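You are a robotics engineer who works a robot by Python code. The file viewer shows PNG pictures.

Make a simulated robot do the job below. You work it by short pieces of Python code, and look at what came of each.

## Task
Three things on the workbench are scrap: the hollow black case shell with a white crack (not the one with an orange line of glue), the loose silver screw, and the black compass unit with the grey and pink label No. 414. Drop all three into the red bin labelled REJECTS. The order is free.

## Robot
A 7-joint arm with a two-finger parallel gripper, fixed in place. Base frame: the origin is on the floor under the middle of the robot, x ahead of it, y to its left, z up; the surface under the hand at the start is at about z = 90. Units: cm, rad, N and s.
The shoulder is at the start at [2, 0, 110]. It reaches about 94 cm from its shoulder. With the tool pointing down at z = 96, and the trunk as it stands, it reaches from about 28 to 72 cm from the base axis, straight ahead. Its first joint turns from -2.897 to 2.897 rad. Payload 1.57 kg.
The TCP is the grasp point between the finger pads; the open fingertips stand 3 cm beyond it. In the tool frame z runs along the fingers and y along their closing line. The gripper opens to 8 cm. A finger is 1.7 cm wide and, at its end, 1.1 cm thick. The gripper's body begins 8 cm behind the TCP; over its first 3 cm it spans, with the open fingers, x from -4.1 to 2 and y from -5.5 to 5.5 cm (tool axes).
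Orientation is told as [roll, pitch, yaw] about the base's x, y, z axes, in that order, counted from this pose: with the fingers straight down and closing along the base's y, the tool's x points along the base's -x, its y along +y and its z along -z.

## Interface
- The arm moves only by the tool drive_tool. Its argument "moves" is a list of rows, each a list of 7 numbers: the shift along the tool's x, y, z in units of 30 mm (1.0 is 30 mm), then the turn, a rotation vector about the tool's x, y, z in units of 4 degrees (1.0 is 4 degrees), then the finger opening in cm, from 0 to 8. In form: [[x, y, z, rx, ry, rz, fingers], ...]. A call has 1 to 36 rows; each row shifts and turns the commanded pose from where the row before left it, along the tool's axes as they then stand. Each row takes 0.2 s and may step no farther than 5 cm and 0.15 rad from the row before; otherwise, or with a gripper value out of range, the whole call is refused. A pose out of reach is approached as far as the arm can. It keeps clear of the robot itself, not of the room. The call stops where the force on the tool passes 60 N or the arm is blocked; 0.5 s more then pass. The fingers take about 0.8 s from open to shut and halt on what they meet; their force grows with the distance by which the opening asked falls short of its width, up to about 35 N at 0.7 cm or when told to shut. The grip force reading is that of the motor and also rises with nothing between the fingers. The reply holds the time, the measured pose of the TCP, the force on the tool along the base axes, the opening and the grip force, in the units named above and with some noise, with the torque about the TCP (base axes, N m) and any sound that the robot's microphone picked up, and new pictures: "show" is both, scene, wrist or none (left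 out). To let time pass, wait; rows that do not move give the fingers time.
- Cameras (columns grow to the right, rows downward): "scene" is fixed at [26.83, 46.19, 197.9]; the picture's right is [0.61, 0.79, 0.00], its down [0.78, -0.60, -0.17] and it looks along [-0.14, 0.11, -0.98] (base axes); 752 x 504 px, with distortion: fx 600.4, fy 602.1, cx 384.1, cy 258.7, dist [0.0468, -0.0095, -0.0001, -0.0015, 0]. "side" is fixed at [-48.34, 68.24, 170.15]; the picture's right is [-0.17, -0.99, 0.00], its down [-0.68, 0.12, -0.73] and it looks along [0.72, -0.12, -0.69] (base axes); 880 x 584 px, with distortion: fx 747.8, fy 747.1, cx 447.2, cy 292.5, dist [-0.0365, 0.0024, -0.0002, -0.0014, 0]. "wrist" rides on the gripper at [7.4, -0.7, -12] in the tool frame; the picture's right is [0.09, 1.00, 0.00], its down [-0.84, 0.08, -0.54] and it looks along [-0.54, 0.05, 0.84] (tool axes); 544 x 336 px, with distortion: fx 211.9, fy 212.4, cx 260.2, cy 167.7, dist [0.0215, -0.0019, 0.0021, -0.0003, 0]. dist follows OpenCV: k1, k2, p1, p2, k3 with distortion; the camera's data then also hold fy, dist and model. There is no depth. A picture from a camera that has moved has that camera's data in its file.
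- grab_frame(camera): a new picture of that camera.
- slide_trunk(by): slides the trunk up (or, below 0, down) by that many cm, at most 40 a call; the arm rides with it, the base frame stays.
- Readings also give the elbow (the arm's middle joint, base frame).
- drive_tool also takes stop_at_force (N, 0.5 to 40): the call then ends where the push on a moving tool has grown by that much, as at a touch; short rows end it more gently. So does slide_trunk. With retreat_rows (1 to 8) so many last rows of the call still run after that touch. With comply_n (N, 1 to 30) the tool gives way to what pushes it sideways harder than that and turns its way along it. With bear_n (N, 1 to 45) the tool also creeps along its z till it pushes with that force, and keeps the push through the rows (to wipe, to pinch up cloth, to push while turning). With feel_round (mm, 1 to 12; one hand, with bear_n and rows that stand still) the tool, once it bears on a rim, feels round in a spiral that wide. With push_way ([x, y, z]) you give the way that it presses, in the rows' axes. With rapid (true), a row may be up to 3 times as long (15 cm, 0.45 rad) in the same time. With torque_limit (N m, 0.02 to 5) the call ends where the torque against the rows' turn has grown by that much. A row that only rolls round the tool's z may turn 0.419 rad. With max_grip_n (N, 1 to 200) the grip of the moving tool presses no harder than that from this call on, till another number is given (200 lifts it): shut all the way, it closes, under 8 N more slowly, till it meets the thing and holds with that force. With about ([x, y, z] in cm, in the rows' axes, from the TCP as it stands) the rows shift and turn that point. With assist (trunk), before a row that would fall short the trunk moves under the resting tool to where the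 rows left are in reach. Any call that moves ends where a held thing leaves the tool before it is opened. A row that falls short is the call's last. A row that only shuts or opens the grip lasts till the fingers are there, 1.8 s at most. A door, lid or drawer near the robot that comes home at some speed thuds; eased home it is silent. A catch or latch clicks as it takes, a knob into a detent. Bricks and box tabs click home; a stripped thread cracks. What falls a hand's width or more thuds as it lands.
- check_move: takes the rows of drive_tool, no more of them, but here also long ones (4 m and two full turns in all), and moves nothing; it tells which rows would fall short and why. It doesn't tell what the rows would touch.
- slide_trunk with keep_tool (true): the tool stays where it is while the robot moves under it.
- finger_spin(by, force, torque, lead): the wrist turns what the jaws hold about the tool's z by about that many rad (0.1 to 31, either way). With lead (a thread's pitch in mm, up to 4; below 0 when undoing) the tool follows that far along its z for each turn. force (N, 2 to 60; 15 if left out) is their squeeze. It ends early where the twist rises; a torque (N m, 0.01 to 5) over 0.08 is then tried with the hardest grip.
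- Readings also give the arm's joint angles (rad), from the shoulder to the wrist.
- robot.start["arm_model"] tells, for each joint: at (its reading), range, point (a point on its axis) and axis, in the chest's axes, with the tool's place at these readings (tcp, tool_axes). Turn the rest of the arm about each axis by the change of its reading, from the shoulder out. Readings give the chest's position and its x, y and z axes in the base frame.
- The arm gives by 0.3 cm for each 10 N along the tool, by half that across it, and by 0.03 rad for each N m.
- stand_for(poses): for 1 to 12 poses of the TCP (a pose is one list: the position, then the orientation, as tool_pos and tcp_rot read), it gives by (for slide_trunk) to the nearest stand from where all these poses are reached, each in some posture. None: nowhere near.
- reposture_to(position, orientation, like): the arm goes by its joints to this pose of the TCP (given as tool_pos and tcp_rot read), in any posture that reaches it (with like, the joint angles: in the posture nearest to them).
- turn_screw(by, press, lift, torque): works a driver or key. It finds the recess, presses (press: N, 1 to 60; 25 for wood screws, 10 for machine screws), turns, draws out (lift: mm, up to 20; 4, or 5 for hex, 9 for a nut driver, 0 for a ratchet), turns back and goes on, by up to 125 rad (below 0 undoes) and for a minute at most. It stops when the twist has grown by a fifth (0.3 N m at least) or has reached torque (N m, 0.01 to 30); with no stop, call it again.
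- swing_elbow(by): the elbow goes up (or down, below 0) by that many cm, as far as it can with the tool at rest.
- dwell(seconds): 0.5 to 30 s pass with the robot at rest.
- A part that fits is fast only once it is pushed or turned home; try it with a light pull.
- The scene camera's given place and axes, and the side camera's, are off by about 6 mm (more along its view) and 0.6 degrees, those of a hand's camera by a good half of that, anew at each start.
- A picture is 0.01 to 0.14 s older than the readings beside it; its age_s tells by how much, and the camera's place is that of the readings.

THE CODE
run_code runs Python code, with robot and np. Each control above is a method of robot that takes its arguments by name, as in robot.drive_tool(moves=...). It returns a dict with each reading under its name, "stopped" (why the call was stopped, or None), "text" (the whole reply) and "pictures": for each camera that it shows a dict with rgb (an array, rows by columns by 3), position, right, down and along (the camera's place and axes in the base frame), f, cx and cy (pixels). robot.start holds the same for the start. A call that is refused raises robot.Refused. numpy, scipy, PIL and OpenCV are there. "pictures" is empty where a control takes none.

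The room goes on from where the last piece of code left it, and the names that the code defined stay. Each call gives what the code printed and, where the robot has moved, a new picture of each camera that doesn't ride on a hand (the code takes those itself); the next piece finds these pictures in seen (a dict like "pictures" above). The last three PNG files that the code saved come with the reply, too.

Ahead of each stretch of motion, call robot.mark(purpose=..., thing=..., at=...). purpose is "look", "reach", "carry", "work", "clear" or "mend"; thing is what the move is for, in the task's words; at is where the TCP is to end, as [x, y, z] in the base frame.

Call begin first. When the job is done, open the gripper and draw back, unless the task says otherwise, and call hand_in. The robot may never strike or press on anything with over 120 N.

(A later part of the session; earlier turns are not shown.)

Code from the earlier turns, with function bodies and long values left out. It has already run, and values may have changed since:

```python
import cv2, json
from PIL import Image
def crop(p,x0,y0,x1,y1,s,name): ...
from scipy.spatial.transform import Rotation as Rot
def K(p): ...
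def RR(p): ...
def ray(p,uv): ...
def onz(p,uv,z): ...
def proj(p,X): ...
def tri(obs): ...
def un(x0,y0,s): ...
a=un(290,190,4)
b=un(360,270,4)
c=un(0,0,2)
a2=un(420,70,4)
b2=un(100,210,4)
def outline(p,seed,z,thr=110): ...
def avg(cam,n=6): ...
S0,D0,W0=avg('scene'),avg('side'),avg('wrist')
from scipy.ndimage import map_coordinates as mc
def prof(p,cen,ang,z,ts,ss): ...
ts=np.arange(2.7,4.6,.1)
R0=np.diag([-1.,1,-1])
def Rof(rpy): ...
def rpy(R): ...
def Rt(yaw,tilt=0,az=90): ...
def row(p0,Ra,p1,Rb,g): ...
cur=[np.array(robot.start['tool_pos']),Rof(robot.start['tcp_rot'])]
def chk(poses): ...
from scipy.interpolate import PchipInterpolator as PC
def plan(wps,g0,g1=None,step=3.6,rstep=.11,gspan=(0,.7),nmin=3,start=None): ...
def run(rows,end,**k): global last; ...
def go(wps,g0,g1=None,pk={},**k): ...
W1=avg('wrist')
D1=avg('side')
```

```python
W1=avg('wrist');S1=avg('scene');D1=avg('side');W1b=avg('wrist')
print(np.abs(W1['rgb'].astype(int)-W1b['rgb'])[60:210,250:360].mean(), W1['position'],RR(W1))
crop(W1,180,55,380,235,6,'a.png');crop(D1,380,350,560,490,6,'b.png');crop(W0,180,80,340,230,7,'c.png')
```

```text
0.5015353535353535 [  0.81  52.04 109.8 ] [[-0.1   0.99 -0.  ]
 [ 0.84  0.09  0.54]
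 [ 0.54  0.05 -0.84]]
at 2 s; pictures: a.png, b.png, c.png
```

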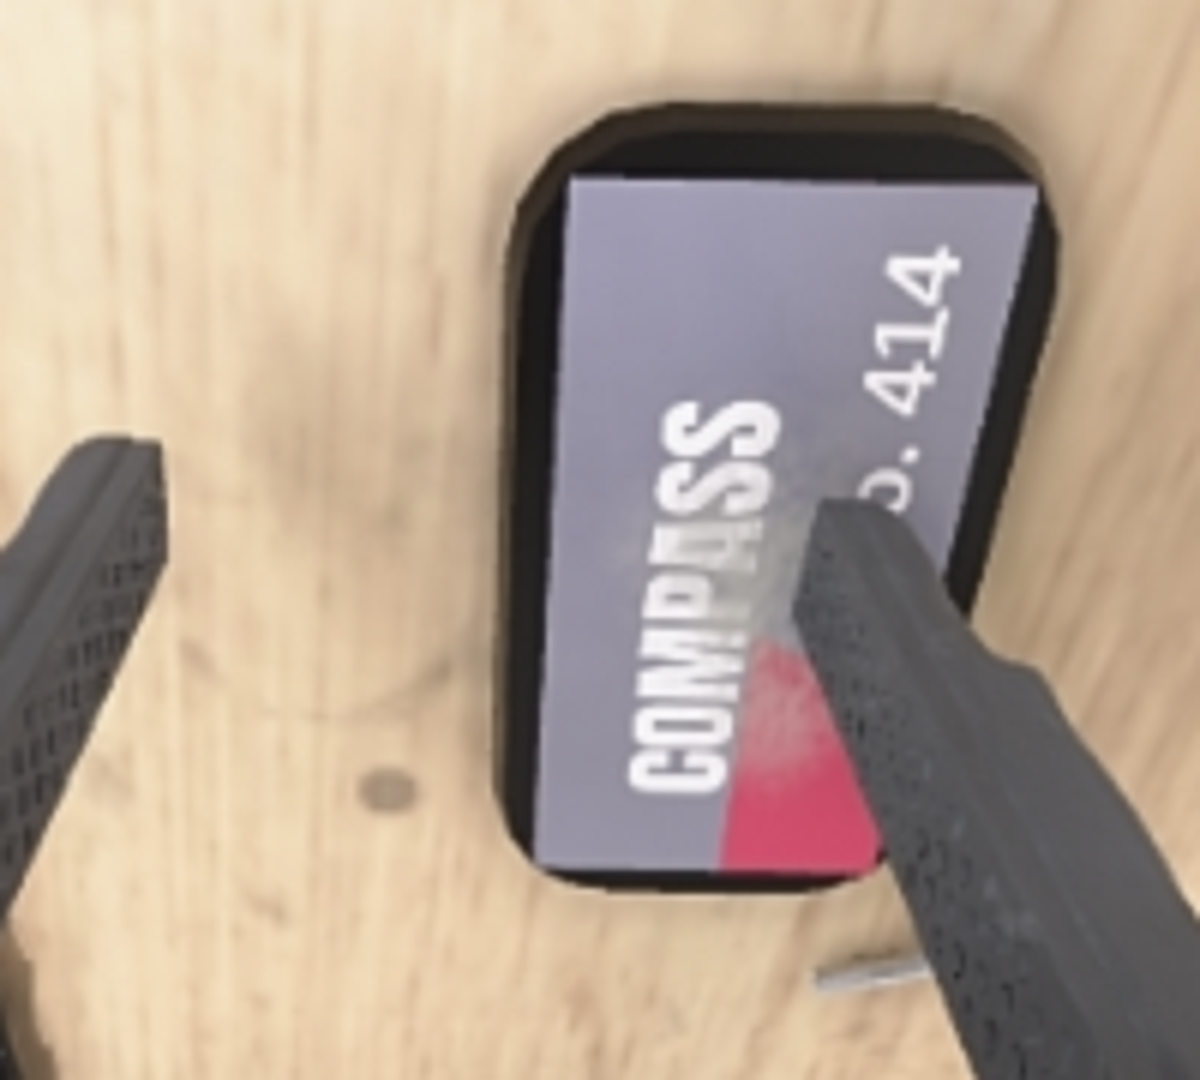

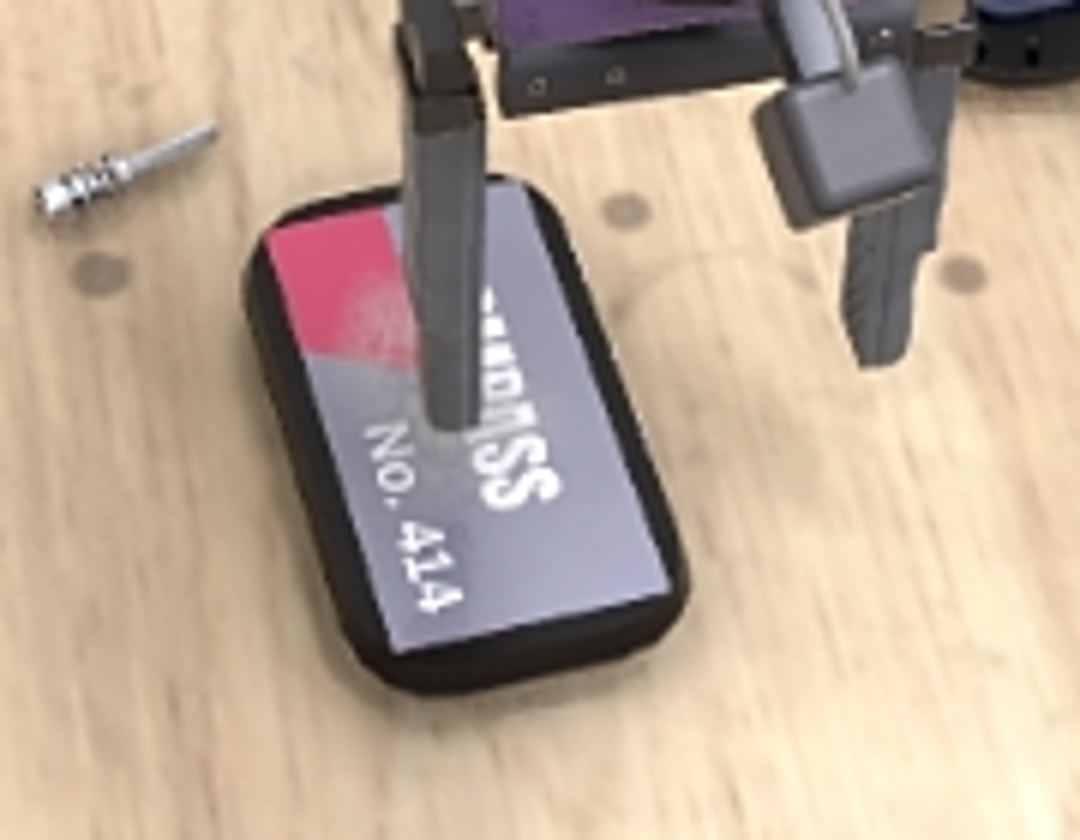

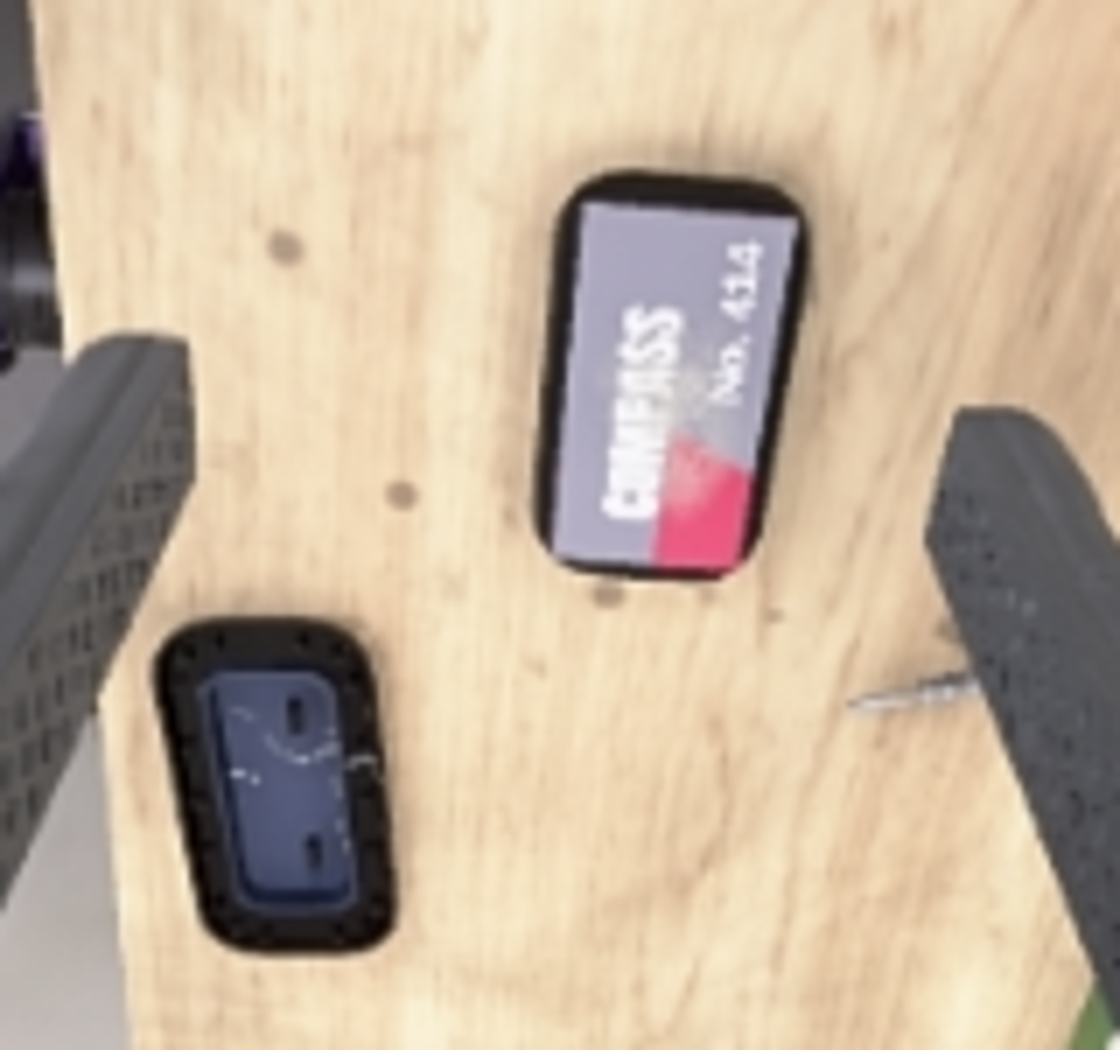

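```python
from scipy.optimize import least_squares
def blob(p,uv,r):
    g=p['rgb'].astype(float).mean(2);u,v=uv
    for _ in range(4):
        x0,y0=int(round(u)),int(round(v));w=g[y0-r:y0+r+1,x0-r:x0+r+1]
        bg=np.median(np.r_[w[0],w[-1],w[:,0],w[:,-1]]);d=bg-w;d=np.clip(d-.4*d.max(),0,None)
        yy,xx=np.mgrid[y0-r:y0+r+1,x0-r:x0+r+1];u,v=(d*xx).sum()/d.sum(),(d*yy).sum()/d.sum()
    return (u,v)
w1=un(180,55,6);d1=un(380,350,6);w0=un(180,80,7)
T0=(np.array([-3.54,48.51,121.51]),Rof([-.001,.001,0]));T1=(np.array([8.19,52.9,97.57]),Rof([-.001,.003,.009]))
for Wx,T in((W0,T0),(W1,T1)): print(T[1].T@(Wx['position']-T[0]), (RR(Wx)@T[1]).ravel()*100)
mt=np.mean([T[1].T@(Wx['position']-T[0]) for Wx,T in((W0,T0),(W1,T1))],0)
mR=Rot.from_matrix([RR(Wx)@T[1] for Wx,T in((W0,T0),(W1,T1))]).mean().as_matrix()
def toolof(Wx):
    R=Rot.from_matrix(RR(Wx).T@mR).as_matrix(); return Wx['position']-R@mt,R
for p_ in(S0,S1):p_['k']=0
for p_ in(D0,D1):p_['k']=1
for p_ in(W0,W1):p_['k']=2
def cor(p,x):
    e=x[6*p['k']:6*p['k']+6];R=Rot.from_matrix(RR(p)).as_matrix();q=dict(p)
    q['position']=p['position']+R.T@e[:3];R2=Rot.from_rotvec(e[3:]).as_matrix()@R
    q['right'],q['down'],q['along']=R2;return q
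OB={ # name:(plane,obs)
'k1':('t',[(S0,blob(S0,a(557,290),5)),(D0,blob(D0,b(147,503),7))]),
'k2':('t',[(S1,blob(S1,a(339,453),4)),(D1,blob(D1,d1(626,210),6)),(W1,blob(W1,w1(387,790),8)),(W0,w0(608,595))]),
'k3':('t',[(S0,blob(S0,a(167,495),5)),(D0,blob(D0,b(721,502),7)),(W0,blob(W0,w0(401,494),4))]),
'k4':('t',[(D0,blob(D0,b(897,678),7)),(W0,blob(W0,w0(285,247),4)),(W1,blob(W1,c(240,137),11))]),
'k5':('t',[(D0,blob(D0,b(974,572),7)),(W1,blob(W1,c(174,215),11))]),
'k6':('t',[(W0,blob(W0,c(695,218),3)),(W1,blob(W1,c(890,107),6))]),
'k7':('t',[(W0,blob(W0,c(464,103),5)),(D0,blob(D0,(596,523),7))]),
'k8':('t',[(W0,blob(W0,c(783,180),4)),(D0,blob(D0,(333,564),5))]),
'pink':('c',[(S0,a(371,348)),(D0,b(405,493)),(W0,w0(738,568))]),
'l2':('c',[(S0,a(265,431)),(D0,b(583,472)),(W0,w0(551,556))]),
'l3':('c',[(S0,a(105,230)),(D0,b(668,755)),(W0,w0(582,203))]),
'l4':('c',[(S0,a(211,149)),(D0,b(477,785)),(W0,w0(797,218))]),
'n2':('c',[(D1,d1(524,181)),(W1,w1(534,863))]),
'n3':('c',[(D1,d1(671,589)),(W1,w1(570,176))]),
'n4':('c',[(D1,d1(393,654)),(W1,w1(1037,186))]),
'n1':('c',[(D1,d1(263,232)),(W1,w1(874,873))]),
}
for k in('k4','k5','k7','k8'):
    X,_=tri(OB[k][1]);X=onz(D0,[o for o in OB[k][1] if o[0] is D0][0][1],88.82);uv=proj(S0,X)[0];bb=blob(S0,uv,4);print(k,uv,np.array(bb))
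    if np.linalg.norm(uv-bb)<2.5:OB[k][1].append((S0,bb))
FO=[(W1,W1,1,-4,w1(161,441)),(W1,W1,-1,-4,w1(168,550)),(W1,W1,1,4,w1(820,499)),(W1,W1,-1,4,w1(793,612)),
(D1,W1,1,4,d1(478,428)),(D1,W1,1,-4,d1(861,367)),(D0,W0,1,4,un(490,275,9)(386,764))]
def ba():
    names=list(OB)
    x0=np.r_[np.zeros(18),90,92.2,.7,3,np.concatenate([tri(OB[n][1])[0] for n in names])]
    def res(x):
        r=[x[:18]/np.array(([.5,.5,1]+[.008]*3)*2+[.3,.3,.4]+[.005]*3),[(x[21]-3)/.1]]
        for i,n in enumerate(names):
            X=x[22+3*i:25+3*i];pl,ob=OB[n]
            if pl:r.append([(X[2]-x[18 if pl=='t' else 19])/.02])
            for p,uv in ob:r.append((proj(cor(p,x),X)[0]-uv)/.5)
        for p,Wx,sx,y,uv in FO:
            t,R=toolof(Wx);r.append((proj(cor(p,x),t+R@[sx*x[20],y,x[21]])[0]-uv)/.6)
        return np.concatenate(r)
    s=least_squares(res,x0,x_scale='jac');x=s.x
    print('rms',np.sqrt(np.mean(s.fun**2)),'max',np.abs(s.fun).max());print(x[:18].reshape(3,6)*[1,1,1,57.3,57.3,57.3],x[18:22]);print(s.fun[-2*len(FO):])
    return x,{n:x[22+3*i:25+3*i] for i,n in enumerate(names)}
xc,PT=ba()
for n in PT:print(n,PT[n])
cc=np.mean([PT[n] for n in('n1','n2','n3','n4')],0);dv=PT['n1']+PT['n2']-PT['n3']-PT['n4'];print(cc,np.degrees(np.arctan2(dv[1],dv[0])),toolof(W1)[0])
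```

```text
[  7.45  -0.59 -12.16] [  9.3   99.56  -0.36 -83.63   7.63 -54.3  -54.03   5.35  83.97]
[  7.42  -0.81 -12.21] [  9.26  99.58   0.19 -83.52   7.87 -54.42 -54.2    4.89  83.89]
k4 [289.01 290.17] [287.64 290.7 ]
k5 [283.85 319.33] [282.33 320.33]
k7 [260.24 232.07] [258.79 232.04]
k8 [394.17 140.6 ] [392.05 142.12]
rms 2.081459858268505 max 13.033324463930569
[[-0.55 -0.28  0.85 -0.06 -0.2  -1.12]
 [-0.42 -0.89  1.89  0.5  -0.52 -0.54]
 [ 0.05 -0.14  0.94  0.19  0.4   0.7 ]] [90.   92.1   0.75  2.95]
[ 0.63 -0.13 -0.05  0.5   0.23  1.57 -0.15 -0.48  0.9   0.65 -0.27  0.33
  0.79  0.82]
k1 [17.71 63.93 90.03]
k2 [16.21 51.65 89.99]
k3 [13.03 44.54 90.  ]
k4 [ 5.15 40.84 90.01]
k5 [ 8.78 37.05 90.  ]
k6 [ 1.33 66.19 90.  ]
k7 [-6.66 43.15 90.01]
k8 [-4.49 73.04 89.98]
pink [13.71 55.41 92.1 ]
l2 [13.63 49.46 92.09]
l3 [ 2.29 49.46 92.1 ]
l4 [ 2.28 55.41 92.1 ]
n2 [15.73 54.24 92.11]
n3 [ 4.52 53.32 92.11]
n4 [ 4.01 59.15 92.1 ]
n1 [15.28 60.14 92.11]
[ 9.88 56.71 92.11] 4.869364891128043 [ 8.22 52.76 97.6 ]
at 2 s; pictures: none, as the robot has not moved
```

```python
for n in OB:
    print(n,[(p['k'],tuple((proj(cor(p,xc),PT[n])[0]-uv).round(1))) for p,uv in OB[n][1]])
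for i in range(3):
    r=robot.grab_frame(camera='wrist');print(r['text'],r['pictures']['wrist']['position'])
def rect(p,z,x0=-10,x1=36,y0=32,y1=78,s=10):
    xs,ys=np.meshgrid(np.arange(x0,x1,1/s),np.arange(y0,y1,1/s),indexing='ij')
    uv=proj(p,np.c_[xs.ravel(),ys.ravel(),np.full(xs.size,z)]).reshape(*xs.shape,2).astype(np.float32)
    return cv2.remap(p['rgb'],uv[...,0],uv[...,1],cv2.INTER_CUBIC)
Image.fromarray(np.vstack([np.hstack([rect(S0,88.82),rect(D0,88.82)]),np.hstack([rect(W0,90),rect(W1,90)])])).save('a.png')
```

```text
k1 [(0, (np.float64(2.7), np.float64(3.0))), (1, (np.float64(0.7), np.float64(3.8)))]
k2 [(0, (np.float64(-0.7), np.float64(-1.2))), (1, (np.float64(-0.3), np.float64(-0.5))), (2, (np.float64(-0.1), np.float64(0.4))), (2, (np.float64(-0.5), np.float64(0.4)))]
k3 [(0, (np.float64(0.1), np.float64(-0.9))), (1, (np.float64(0.3), np.float64(-0.6))), (2, (np.float64(-0.3), np.float64(0.2)))]
k4 [(1, (np.float64(1.0), np.float64(-0.8))), (2, (np.float64(0.1), np.float64(0.5))), (2, (np.float64(0.7), np.float64(-0.8))), (0, (np.float64(0.4), np.float64(0.4)))]
k5 [(1, (np.float64(0.9), np.float64(-1.4))), (2, (np.float64(0.4), np.float64(-1.0))), (0, (np.float64(1.0), np.float64(0.0)))]
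k6 [(2, (np.float64(-1.5), np.float64(1.0))), (2, (np.float64(0.5), np.float64(-0.2)))]
k7 [(2, (np.float64(1.3), np.float64(1.0))), (1, (np.float64(0.9), np.float64(0.9))), (0, (np.float64(0.1), np.float64(0.8)))]
k8 [(2, (np.float64(-0.1), np.float64(-6.5))), (1, (np.float64(-1.2), np.float64(-4.3)))]
pink [(0, (np.float64(-0.9), np.float64(-0.8))), (1, (np.float64(-0.7), np.float64(0.1))), (2, (np.float64(-1.1), np.float64(1.4)))]
l2 [(0, (np.float64(-1.2), np.float64(-0.8))), (1, (np.float64(-0.9), np.float64(-0.8))), (2, (np.float64(-0.7), np.float64(0.4)))]
l3 [(0, (np.float64(-0.7), np.float64(-0.1))), (1, (np.float64(-0.0), np.float64(0.2))), (2, (np.float64(0.3), np.float64(0.9)))]
l4 [(0, (np.float64(-0.8), np.float64(-0.4))), (1, (np.float64(-0.2), np.float64(0.6))), (2, (np.float64(-0.1), np.float64(1.7)))]
n2 [(1, (np.float64(-1.1), np.float64(0.1))), (2, (np.float64(-0.8), np.float64(-0.3)))]
n3 [(1, (np.float64(0.1), np.float64(0.7))), (2, (np.float64(-0.1), np.float64(0.3)))]
n4 [(1, (np.float64(0.5), np.float64(0.8))), (2, (np.float64(0.2), np.float64(0.5)))]
n1 [(1, (np.float64(-0.8), np.float64(0.6))), (2, (np.float64(-0.7), np.float64(0.1)))]
taken [  0.81  52.04 109.8 ]
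taken [  0.81  52.04 109.8 ]
taken [  0.81  52.04 109.8 ]
at 2 s; pictures: a.png
```

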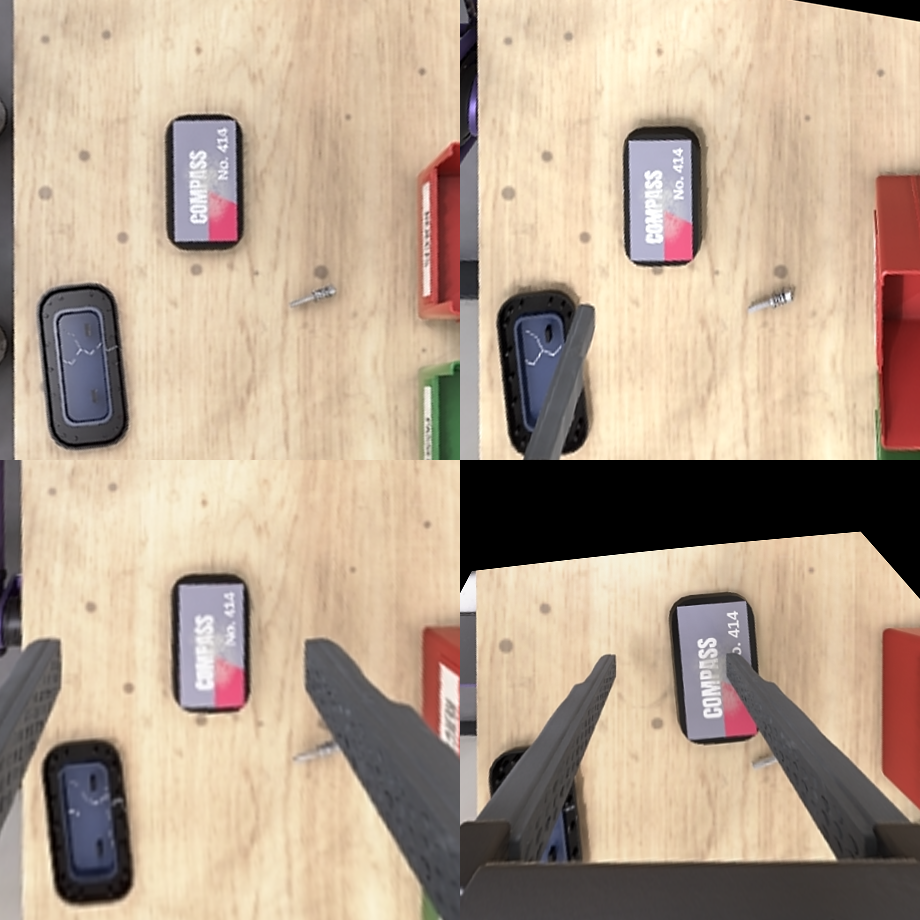

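```python
def sd(X): return [(S0,blob(S0,proj(S0,X)[0],3)),(D0,blob(D0,proj(D0,X)[0],5))]
OB['k8']=('t',[OB['k8'][1][0]]+sd([-2.8,74.2,88.82]))
OB['k6'][1].extend(sd([1.7,66.8,88.82]))
OB['k9']=('t',[(W0,blob(W0,c(397,102),5))]+sd([-6.05,36.6,88.82]))
mt=np.array([7.43,-.7,-12.18])
VIEWS=[]
def addview(Wx,T):
    Wx['k']=2;Wx['v']=len(VIEWS);t,R=toolof(Wx)
    VIEWS.append(((t+T[0])/2,Rot.from_matrix([R,T[1]]).mean().as_matrix()))
addview(W0,T0);addview(W1,T1)
def tool(Wx,x):
    t,R=VIEWS[Wx['v']];e=x[22+6*Wx['v']:28+6*Wx['v']]
    return t+e[:3],Rot.from_rotvec(e[3:]).as_matrix()@R
def cor(p,x):
    e=x[6*p['k']:6*p['k']+6];q=dict(p)
    if p['k']==2:
        t,Rr=tool(p,x);R=mR@Rr.T;pos=t+Rr@mt
    else:R=Rot.from_matrix(RR(p)).as_matrix();pos=p['position']
    q['position']=pos+R.T@e[:3];q['right'],q['down'],q['along']=Rot.from_rotvec(e[3:]).as_matrix()@R;return q
def ba():
    names=list(OB);nv=len(VIEWS);o=22+6*nv
    x0=np.r_[np.zeros(18),90,92.2,.7,3,np.zeros(6*nv),np.concatenate([tri(OB[n][1])[0] for n in names])]
    def res(x):
        r=[x[:18]/np.array(([.5,.5,1]+[.008]*3)*2+[.3,.3,.4]+[.005]*3),[(x[21]-3)/.1],x[22:o]/np.array(([.05]*3+[.0015]*3)*nv)]
        C={}
        def cm(p):
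            if id(p) not in C:C[id(p)]=cor(p,x)
            return C[id(p)]
        for i,n in enumerate(names):
            X=x[o+3*i:o+3+3*i];pl,ob=OB[n]
            if pl:r.append([(X[2]-x[18 if pl=='t' else 19])/.02])
            for p,uv in ob:r.append((proj(cm(p),X)[0]-uv)/.4)
        for p,Wx,sx,y,uv in FO:
            t,R=tool(Wx,x);r.append((proj(cm(p),t+R@[sx*x[20],y,x[21]])[0]-uv)/.5)
        return np.concatenate(r)
    s=least_squares(res,x0,x_scale='jac');x=s.x
    print('rms',np.sqrt(np.mean(s.fun**2)),'max',np.abs(s.fun).max());print(x[:18].reshape(3,6)*[1,1,1,57.3,57.3,57.3],x[18:22]);print(s.fun[-2*len(FO):])
    return x,{n:x[o+3*i:o+3+3*i] for i,n in enumerate(names)}
xc,PT=ba()
cc=np.mean([PT[n] for n in('n1','n2','n3','n4')],0);dv=PT['n1']+PT['n2']-PT['n3']-PT['n4'];an=np.arctan2(dv[1],dv[0]);print(cc,np.degrees(an),tool(W1,xc)[0],rpy(tool(W1,xc)[1])*57.3)
ts=np.arange(2.7,4.3,.1);print(ts)
for z in(xc[19],xc[19]-.6):
  for sg in(1,-1):print(prof(cor(W1,xc),cc[:2],an,z,sg*ts,np.linspace(-4,-.5,20)).round())
```

```text
rms 1.423990776935216 max 9.26515265821891
[[-0.29 -0.4   0.99 -0.09  0.   -0.13]
 [-0.25 -0.98  0.52  0.58 -0.17  0.4 ]
 [-0.   -0.1   0.89  0.07  0.27  0.42]] [89.91 91.89  0.77  2.97]
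[ 1.3  -0.51  0.59  1.07  0.15  0.48 -0.35 -1.17  2.01 -1.48 -0.75  0.61
  1.14 -0.03]
[ 9.86 56.84 91.89] 5.057392897528324 [ 8.13 52.81 97.58] [-0.14  0.2   0.54]
[2.7 2.8 2.9 3.  3.1 3.2 3.3 3.4 3.5 3.6 3.7 3.8 3.9 4.  4.1 4.2]
[140. 142. 145. 110.  45.  38.  40.  38.  42.  95. 134. 135. 141. 148.
 155. 160.]
[154. 156. 145.  67.  29.  30.  31.  30.  34.  66.  81. 134. 154. 159.
 166. 172.]
[140. 142. 142. 143. 146. 137.  68.  38.  40.  39.  37.  54. 116. 135.
 136. 142.]
[155. 157. 123.  47.  28.  30.  30.  29.  37.  68.  84. 136. 155. 160.
 166. 172.]
at 2 s; pictures: none, as the robot has not moved
```

```python
for n in OB:
    print(n,[(p['k'],(proj(cor(p,xc),PT[n])[0]-uv).round(1).tolist()) for p,uv in OB[n][1]])
robot.mark(purpose='reach',thing='black compass unit No. 414',at=[9.9,56.85,93.3])
go([([9.9,56.85,95.7],Rt(5))],8,pk=dict(nmin=4))
W2=avg('wrist');D2=avg('side');T2=(np.array(last['tool_pos']),Rof(last['tcp_rot']))
crop(W2,160,45,360,225,6,'a.png');crop(D2,380,350,560,490,6,'b.png')
```

```text
k1 [(0, [3.3, 2.4]), (1, [1.3, 3.7])]
k2 [(0, [-0.5, -0.8]), (1, [0.3, -0.7]), (2, [0.2, 0.4]), (2, [0.2, -0.3])]
k3 [(0, [0.0, -0.7]), (1, [0.3, -0.6]), (2, [0.0, 0.0])]
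k4 [(1, [0.2, -0.1]), (2, [0.1, -0.0]), (2, [-0.0, 0.1]), (0, [0.2, -0.3])]
k5 [(1, [0.4, -0.2]), (2, [-0.1, 0.2]), (0, [0.4, -0.6])]
k6 [(2, [-0.1, 0.0]), (2, [0.5, 0.2]), (0, [-1.1, 0.1]), (1, [0.1, -0.5])]
k7 [(2, [-0.1, 0.1]), (1, [-0.1, 0.3]), (0, [0.0, 0.2])]
k8 [(2, [0.2, 0.0]), (0, [-1.1, 0.0]), (1, [-0.5, -0.5])]
pink [(0, [-0.3, -0.3]), (1, [-0.2, -0.0]), (2, [-0.3, 0.4])]
l2 [(0, [-0.8, -0.2]), (1, [-0.6, -0.6]), (2, [-0.2, -0.2])]
l3 [(0, [-0.3, 0.0]), (1, [-0.2, -0.1]), (2, [-0.0, -0.1])]
l4 [(0, [-0.1, -0.3]), (1, [-0.1, -0.0]), (2, [-0.2, 0.3])]
n2 [(1, [-0.6, -0.3]), (2, [-0.4, -0.4])]
n3 [(1, [-0.5, 0.3]), (2, [-0.3, 0.1])]
n4 [(1, [-0.3, -0.3]), (2, [-0.1, -0.2])]
n1 [(1, [-0.4, -0.5]), (2, [-0.2, -0.5])]
k9 [(2, [-0.0, 0.2]), (0, [0.2, 0.3]), (1, [0.0, 0.4])]
clock: 3.7
tool_pos: [9.87, 56.97, 95.68]
tcp_rot: [0.001, -0.001, 0.086]
ft_force: [0.0, 0.9, 0.3]
ft_torque: [0.01, -0.02, 0.01]
grip_width: 7.99
finger_force: 0.0
joint angles: [-1.049, 0.803, 0.607, 1.443, -0.494, 1.051, 1.672]
elbow: [14.34, 24.91, 133.04]
joints allow a turn about the tool's z of: [1.92, -5.061]
trunk travel left (down, up): [-11.5, 0.0]
chest position: [-0.15, -0.05, 110.13]
chest axes: [[1.0, 0.0, 0.0], [0.0, 1.0, 0.0001], [0.0, -0.0001, 1.0]]
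at 4 s; pictures: scene, side, a.png, b.png
```

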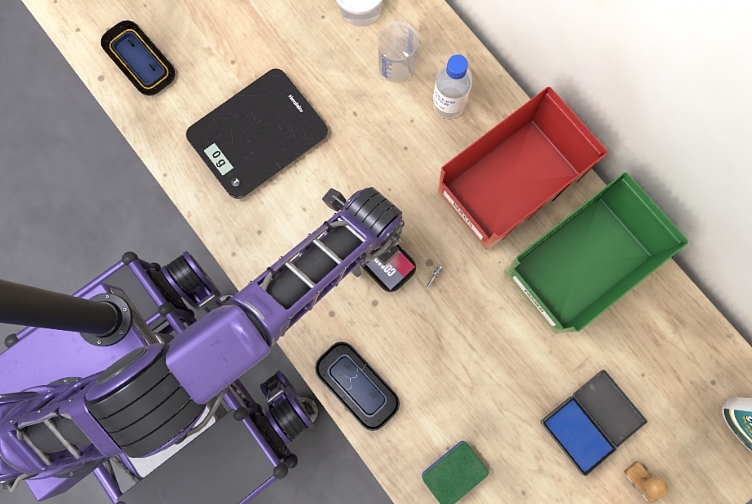

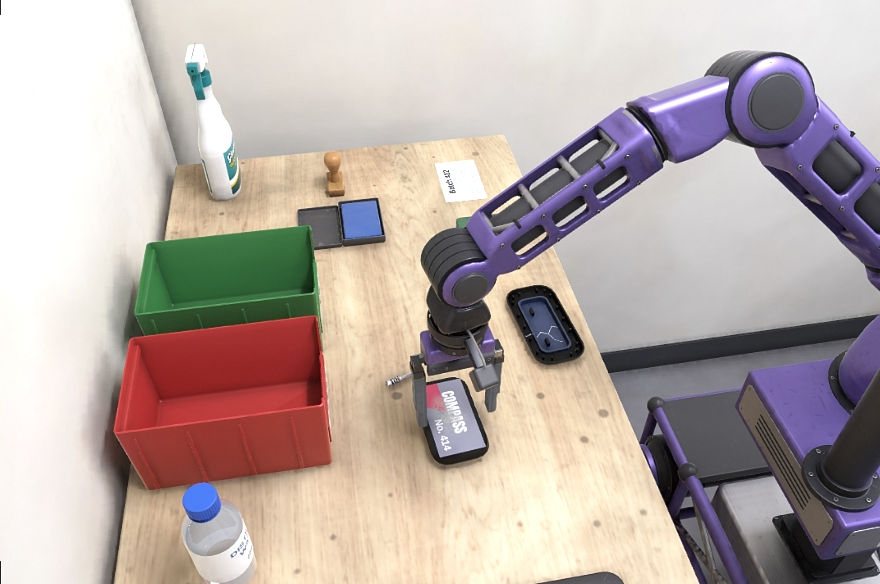

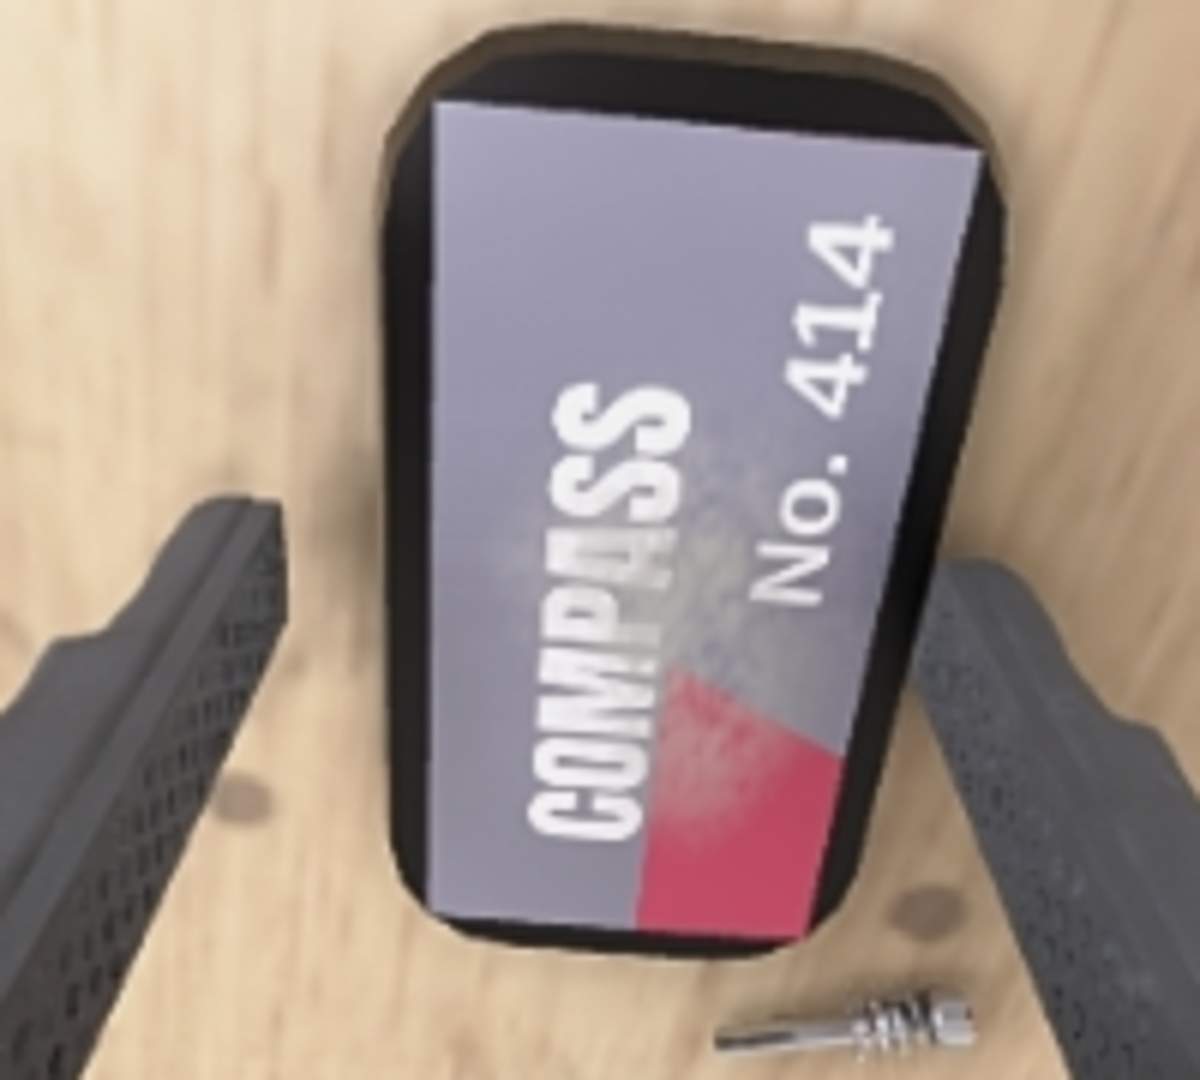

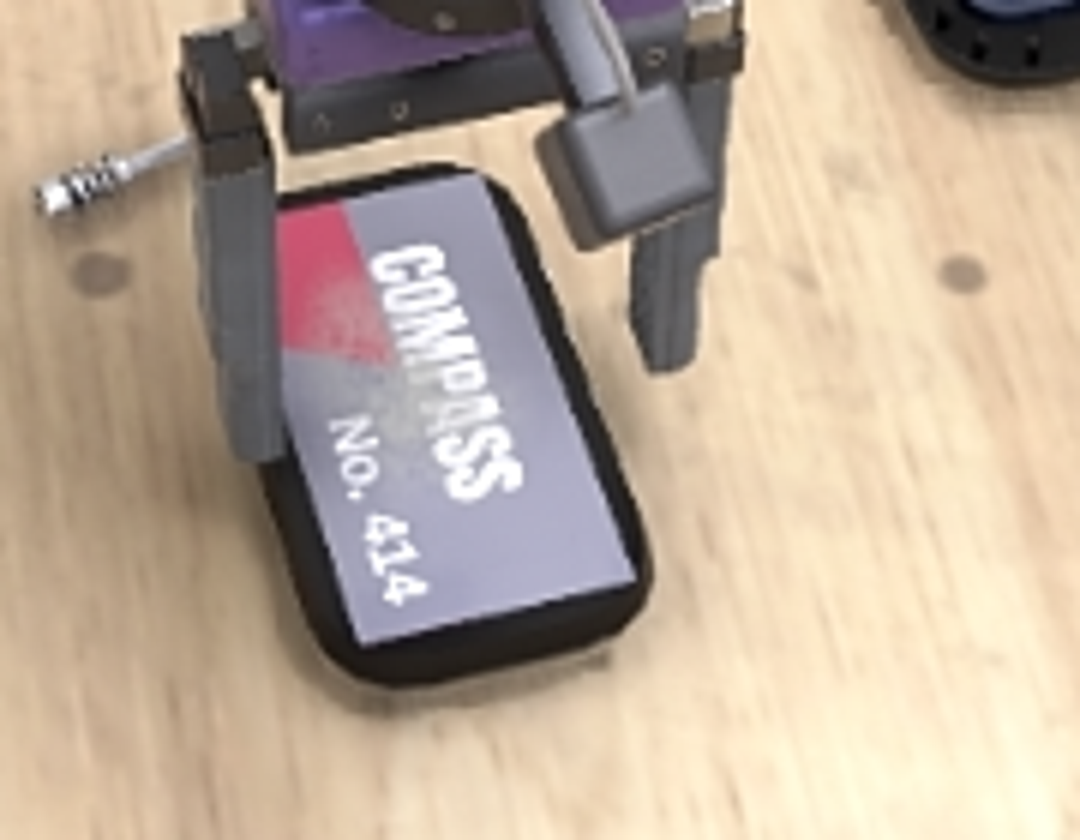

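```python
import time
time.sleep(1.5)
W2b=avg('wrist');print(np.abs(W2['rgb'].astype(int)-W2b['rgb'])[50:210,220:330].mean())
addview(W2,T2);D2['k']=1
w2=un(160,45,6)
OB['k1']=('t',[(S0,a(557,290)),(D0,blob(D0,b(147,503),6)),(W2,w2(927,912))])
print(OB['k1'][1][1][1],b(147,503))
OB['m2']=('c',[(W2,w2(427,910)),(D2,d1(481,172))])
OB['m3']=('c',[(W2,w2(434,100)),(D2,d1(637,579))])
OB['m4']=('c',[(W2,w2(982,151)),(D2,d1(361,647))])
xc,PT=ba()
q=cor(W2,xc);L=np.array([onz(q,w2(*u),xc[19]) for u in[(806,938),(427,910),(434,100),(982,151)]])
cc=L.mean(0);dv=L[0]+L[1]-L[2]-L[3];an=np.arctan2(dv[1],dv[0]);t,R=tool(W2,xc)
print(cc,np.degrees(an),t,rpy(R)*57.3,'in tool',R.T@(cc-t))
for sg in(1,-1):print(prof(q,cc[:2],an,xc[19],sg*ts,np.linspace(-4,-1,20)).round())
```

```text
2.078276515151515
(np.float64(395.71536231884056), np.float64(395.0088985507246)) (396.375, 395.375)
rms 0.5855371853396956 max 2.667140144119344
[[-0.21 -0.2   1.29 -0.19  0.01 -0.08]
 [ 0.02 -0.68 -0.03  0.28 -0.01 -0.  ]
 [-0.04 -0.16  0.88  0.31  0.15  0.26]] [89.72 91.85  0.77  2.95]
[ 1.09 -0.32  0.47  1.34  0.13  0.12 -0.38 -1.48  2.67 -0.96 -0.8   0.59
  0.27 -0.47]
[10.33 57.65 91.85] 5.817972208653437 [ 9.83 56.94 95.68] [ 0.05 -0.01  5.03] in tool [-0.55  0.66  3.83]
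[141. 140. 140.  74.  25.  26.  27.  26.  34.  94. 112. 116. 122. 127.
 132. 136.]
[158. 158. 157.  87.  28.  29.  29.  29.  34.  96. 144. 153. 157. 163.
 167. 173.]
at 4 s; pictures: none, as the robot has not moved
```

```python
W2c=avg('wrist')
for Wx in(W2,W2b,W2c):
    q2=dict(q);q2['rgb']=Wx['rgb']
    for sg in(1,-1):print(prof(q2,cc[:2],an,xc[19],sg*ts,np.linspace(-4,-1,20)).round())
print(np.abs(W2c['rgb'].astype(int)-W2b['rgb'])[50:210,220:330].mean())
```

```text
[141. 140. 140.  74.  25.  26.  27.  26.  34.  94. 112. 116. 122. 127.
 132. 136.]
[158. 158. 157.  87.  28.  29.  29.  29.  34.  96. 144. 153. 157. 163.
 167. 173.]
[143. 142. 142.  75.  25.  27.  27.  27.  34.  96. 114. 118. 123. 129.
 134. 138.]
[160. 161. 159.  88.  29.  30.  30.  29.  35.  98. 146. 156. 160. 165.
 170. 176.]
[139. 139. 138.  73.  24.  26.  26.  26.  33.  93. 111. 114. 120. 125.
 130. 134.]
[156. 156. 155.  85.  28.  29.  29.  28.  33.  95. 142. 152. 155. 161.
 165. 171.]
3.813465909090909
at 4 s; pictures: none, as the robot has not moved
```

```python
robot.mark(purpose='reach',thing='black compass unit No. 414',at=[10.35,57.6,93.25])
r=go([([10.3,57.58,95.3],Rt(5.7)),([10.35,57.6,93.25],Rt(5.8))],8,pk=dict(step=.6),stop_at_force=6)
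if not r['stopped']:
    run([[0,0,0,0,0,0,6.4],[0,0,0,0,0,0,6.4]],list(cur))
W3=avg('wrist',2);crop(W3,0,0,544,336,2,'a.png')
Sc,Dc=cor(S0,xc),cor(D0,xc)
for k,u,v in [('front -x',(87,390),(888,780)),('front +x',(312,668),(868,424)),('back -x',(516,66),(60,890)),('back +x',(751,329),(124,513)),('floor back +x',(635,418),(243,764)),('lip',(276,676),(888,568))]:
    print(k,*tri([(Sc,a2(*u)),(Dc,b2(*v))]))
print('tip',*tri([(Sc,a(552,388)),(Dc,b(224,408)),(cor(W2,xc),w2(715,1040))]))
print('head',*tri([(Sc,a(602,303)),(Dc,b(104,458)),(cor(W2,xc),w2(975,1021))]))
```

```text
clock: 5.6
tool_pos: [10.22, 57.7, 93.2]
tcp_rot: [0.0, -0.001, 0.096]
ft_force: [-0.5, 0.0, -0.9]
ft_torque: [0.0, 0.0, 0.01]
grip_width: 7.99
finger_force: 0.1
joint angles: [-1.065, 0.855, 0.583, 1.421, -0.513, 1.018, 1.663]
elbow: [14.31, 26.5, 131.26]
joints allow a turn about the tool's z of: [1.92, -5.061]
trunk travel left (down, up): [-11.5, 0.0]
chest position: [-0.15, -0.04, 110.13]
chest axes: [[1.0, 0.0, 0.0], [0.0, 1.0, 0.0], [0.0, 0.0, 1.0]]
clock: 6.4
tool_pos: [10.21, 57.7, 93.22]
tcp_rot: [-0.001, -0.001, 0.105]
ft_force: [-0.6, 0.0, 0.0]
mean force: [-0.14, -0.19, 0.32]
ft_torque: [-0.06, -0.01, -0.02]
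grip_width: 7.5
finger_force: 34.8
joint angles: [-1.063, 0.857, 0.585, 1.421, -0.515, 1.019, 1.656]
elbow: [14.31, 26.5, 131.26]
joints allow a turn about the tool's z of: [1.92, -5.061]
trunk travel left (down, up): [-11.5, 0.0]
chest position: [-0.15, -0.04, 110.13]
chest axes: [[1.0, 0.0, 0.0], [0.0, 1.0, 0.0], [0.0, 0.0, 1.0]]
front -x [  6.63  73.28 102.39] [0.04 0.04]
front +x [ 21.2   73.19 102.3 ] [0.05 0.05]
back -x [  6.63  96.21 102.39] [0.03 0.03]
back +x [ 21.26  96.36 102.29] [0.06 0.06]
floor back +x [20.58 95.73 90.38] [0.05 0.05]
lip [20.21 73.34 96.53] [0.12 0.12]
tip [19.93 60.9  90.2 ] [0.11 0.05 0.06]
head [18.3  65.23 90.4 ] [0.09 0.05 0.07]
at 6 s; pictures: scene, side, a.png
```

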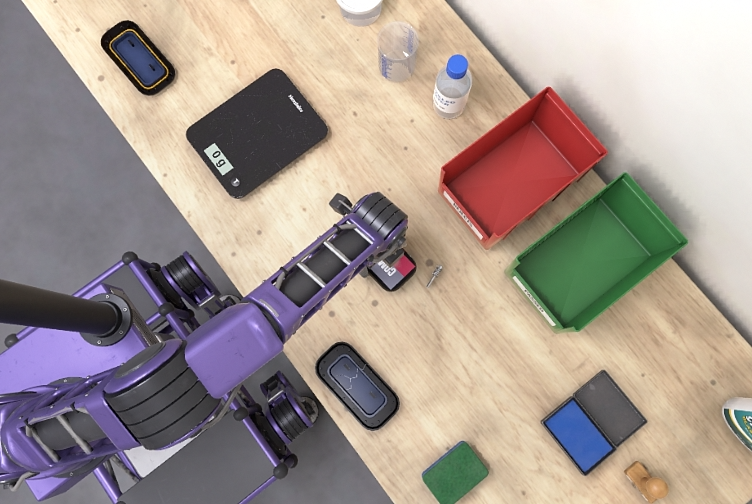

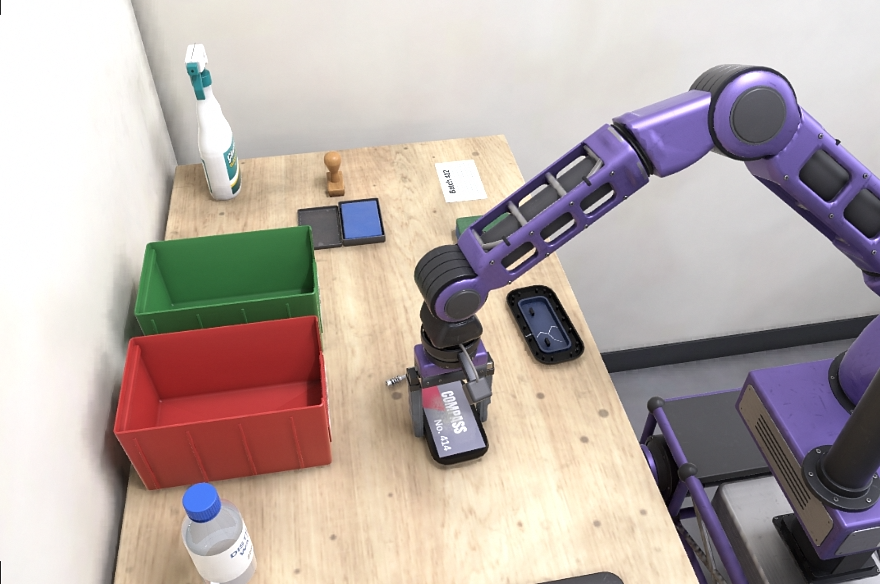

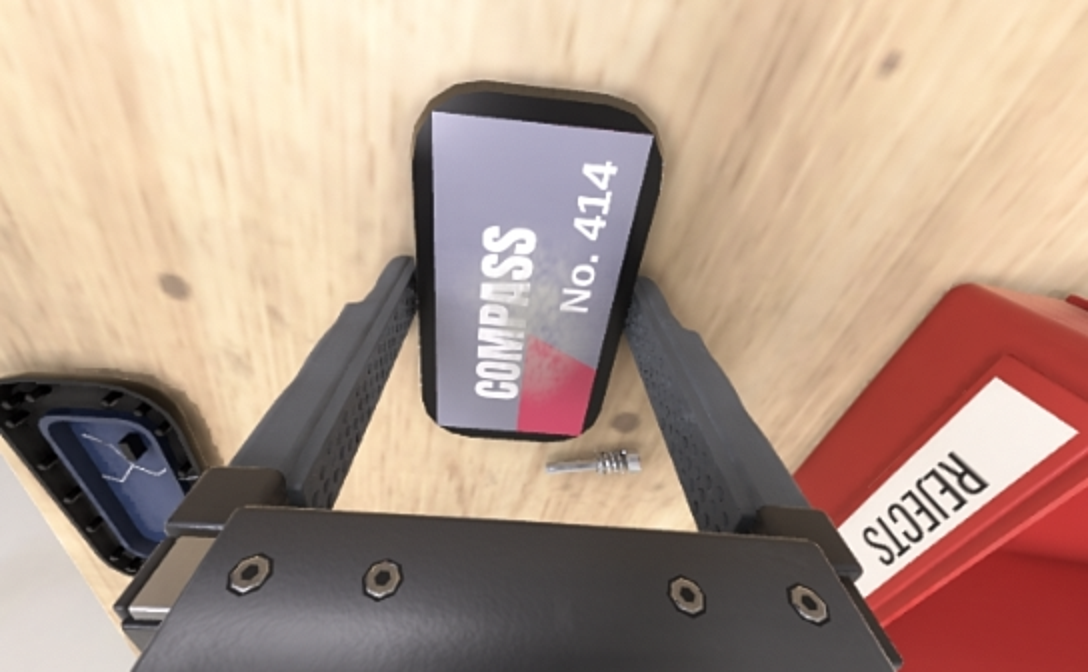

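```python
def boxpts(lo,hi,n=1.):
    g=[np.linspace(l,h,max(2,int((h-l)/n)+1)) for l,h in zip(lo,hi)];return np.array(np.meshgrid(*g)).reshape(3,-1).T
BOX=[((6.5,73.1,90),(7.0,96.4,102.5)),((20.8,73.1,90),(21.3,96.4,102.5)),((6.5,95.3,90),(21.3,96.4,102.5)),((6.5,72.8,90),(21.3,73.7,96.8)),((6.5,73.1,90),(7.9,73.7,102.5)),((19.9,73.1,90),(21.3,73.7,102.5)),((6.5,73,89),(21.3,96.4,90.4)),((25,73,90),(41,96.4,102.5)),((-8.5,82,90),(-1.5,89,105.5))]
def hand(g): return np.vstack([boxpts((-.9,g/2,-8),(.9,g/2+1.7,3)),boxpts((-.9,-g/2-1.7,-8),(.9,-g/2,3)),boxpts((-4.1,-5.5,-11),(2,5.5,-8)),boxpts((-4.5,-6.2,-20),(4.5,6.2,-11)),boxpts((5,-2.7,-15),(9.7,1.3,-10.5))])
def clear(rows,held=None,start=None):
    p,R=start or cur;out=[]
    for r_ in rows:
        m=99
        for f in(.5,1):
            q=p+R@np.array(r_[:3])*3*f;Q=R@Rot.from_rotvec(np.radians(np.array(r_[3:6])*4*f)).as_matrix()
            X=hand(r_[6]);X=X if held is None else np.vstack([X,held]);X=X@Q.T+q
            m=min(m,*[np.linalg.norm(np.maximum(0,np.maximum(np.array(lo)-X,X-hi)),axis=1).min() for lo,hi in BOX])
        p,R=q,Q;out.append(m)
    return np.array(out)
held=boxpts((-6.6,-3.8,1.3),(6.6,3.8,3.5))
wps=[([10.5,58.2,98],Rt(2)),([12.6,66,106],Rt(-52,18)),([13.9,75.5,106.5],Rt(-86,33)),([13.9,81.3,98.6],Rt(-88,37))]
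rows,end=plan(wps,6.4);cl=clear(rows,held);t=robot.check_move(moves=rows)['text'];print(len(rows),cl,t)
if cl.min()>.9 and 'every row is in reach' in t:
    robot.mark(purpose='carry',thing='black compass unit No. 414',at=[13.9,81.3,98.6])
    run(rows,end)
    crop(avg('wrist',2),0,0,544,336,2,'a.png')
```

```text
21 [9.72 9.79 9.24 8.56 7.99 6.51 4.98 3.48 2.47 2.48 2.29 1.99 1.79 1.63
 1.49 1.3  1.47 1.83 0.97 1.3  0.39] every row is in reach
at 6 s; pictures: scene, side
```

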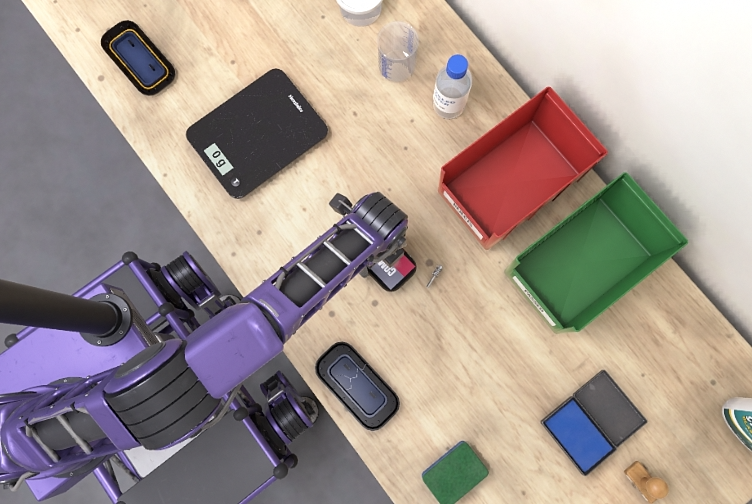

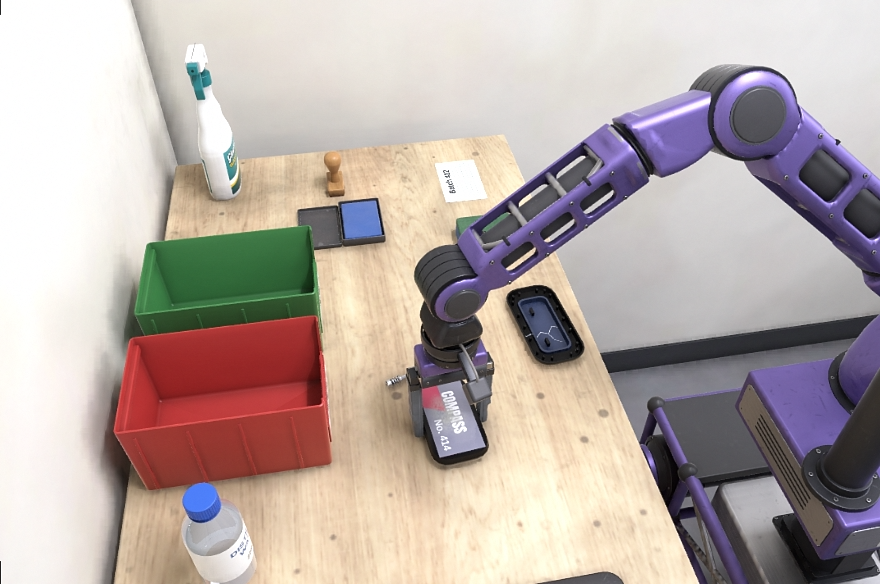

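```python
wps=[([10.5,58.2,98],Rt(2)),([12.6,66,107],Rt(-55,18)),([13.9,76,107.5],Rt(-88,33)),([13.9,81.5,99.7],Rt(-89,37))]
rows,end=plan(wps,6.4);cl=clear(rows,held);t=robot.check_move(moves=rows)['text'];print(len(rows),cl,t)
if cl.min()>1.1 and 'every row is in reach' in t:
    robot.mark(purpose='carry',thing='black compass unit No. 414',at=[13.9,81.5,99.7])
    run(rows,end)
    crop(avg('wrist',2),0,0,544,336,2,'a.png')
```

```text
22 [9.72 9.81 9.31 8.69 8.28 6.99 5.59 4.21 3.16 2.98 3.19 3.07 2.9  2.66
 2.5  2.34 1.93 2.02 1.99 1.96 1.81 1.21] every row is in reach
clock: 11.3
tool_pos: [13.86, 81.43, 99.63]
tcp_rot: [0.013, 0.646, -1.548]
ft_force: [0.3, -0.8, -2.0]
ft_torque: [-0.02, 0.0, 0.0]
grip_width: 7.5
finger_force: 35.1
joint angles: [-1.349, 1.129, 0.145, 0.679, -0.01, 0.702, 2.925]
elbow: [9.23, 33.21, 122.29]
joints allow a turn about the tool's z of: [0.175, -6.283]
trunk travel left (down, up): [-11.5, 0.0]
chest position: [-0.09, -0.01, 110.02]
chest axes: [[1.0, 0.0, -0.0001], [0.0, 1.0, -0.0001], [0.0001, 0.0001, 1.0]]
at 11 s; pictures: scene, side, a.png
```

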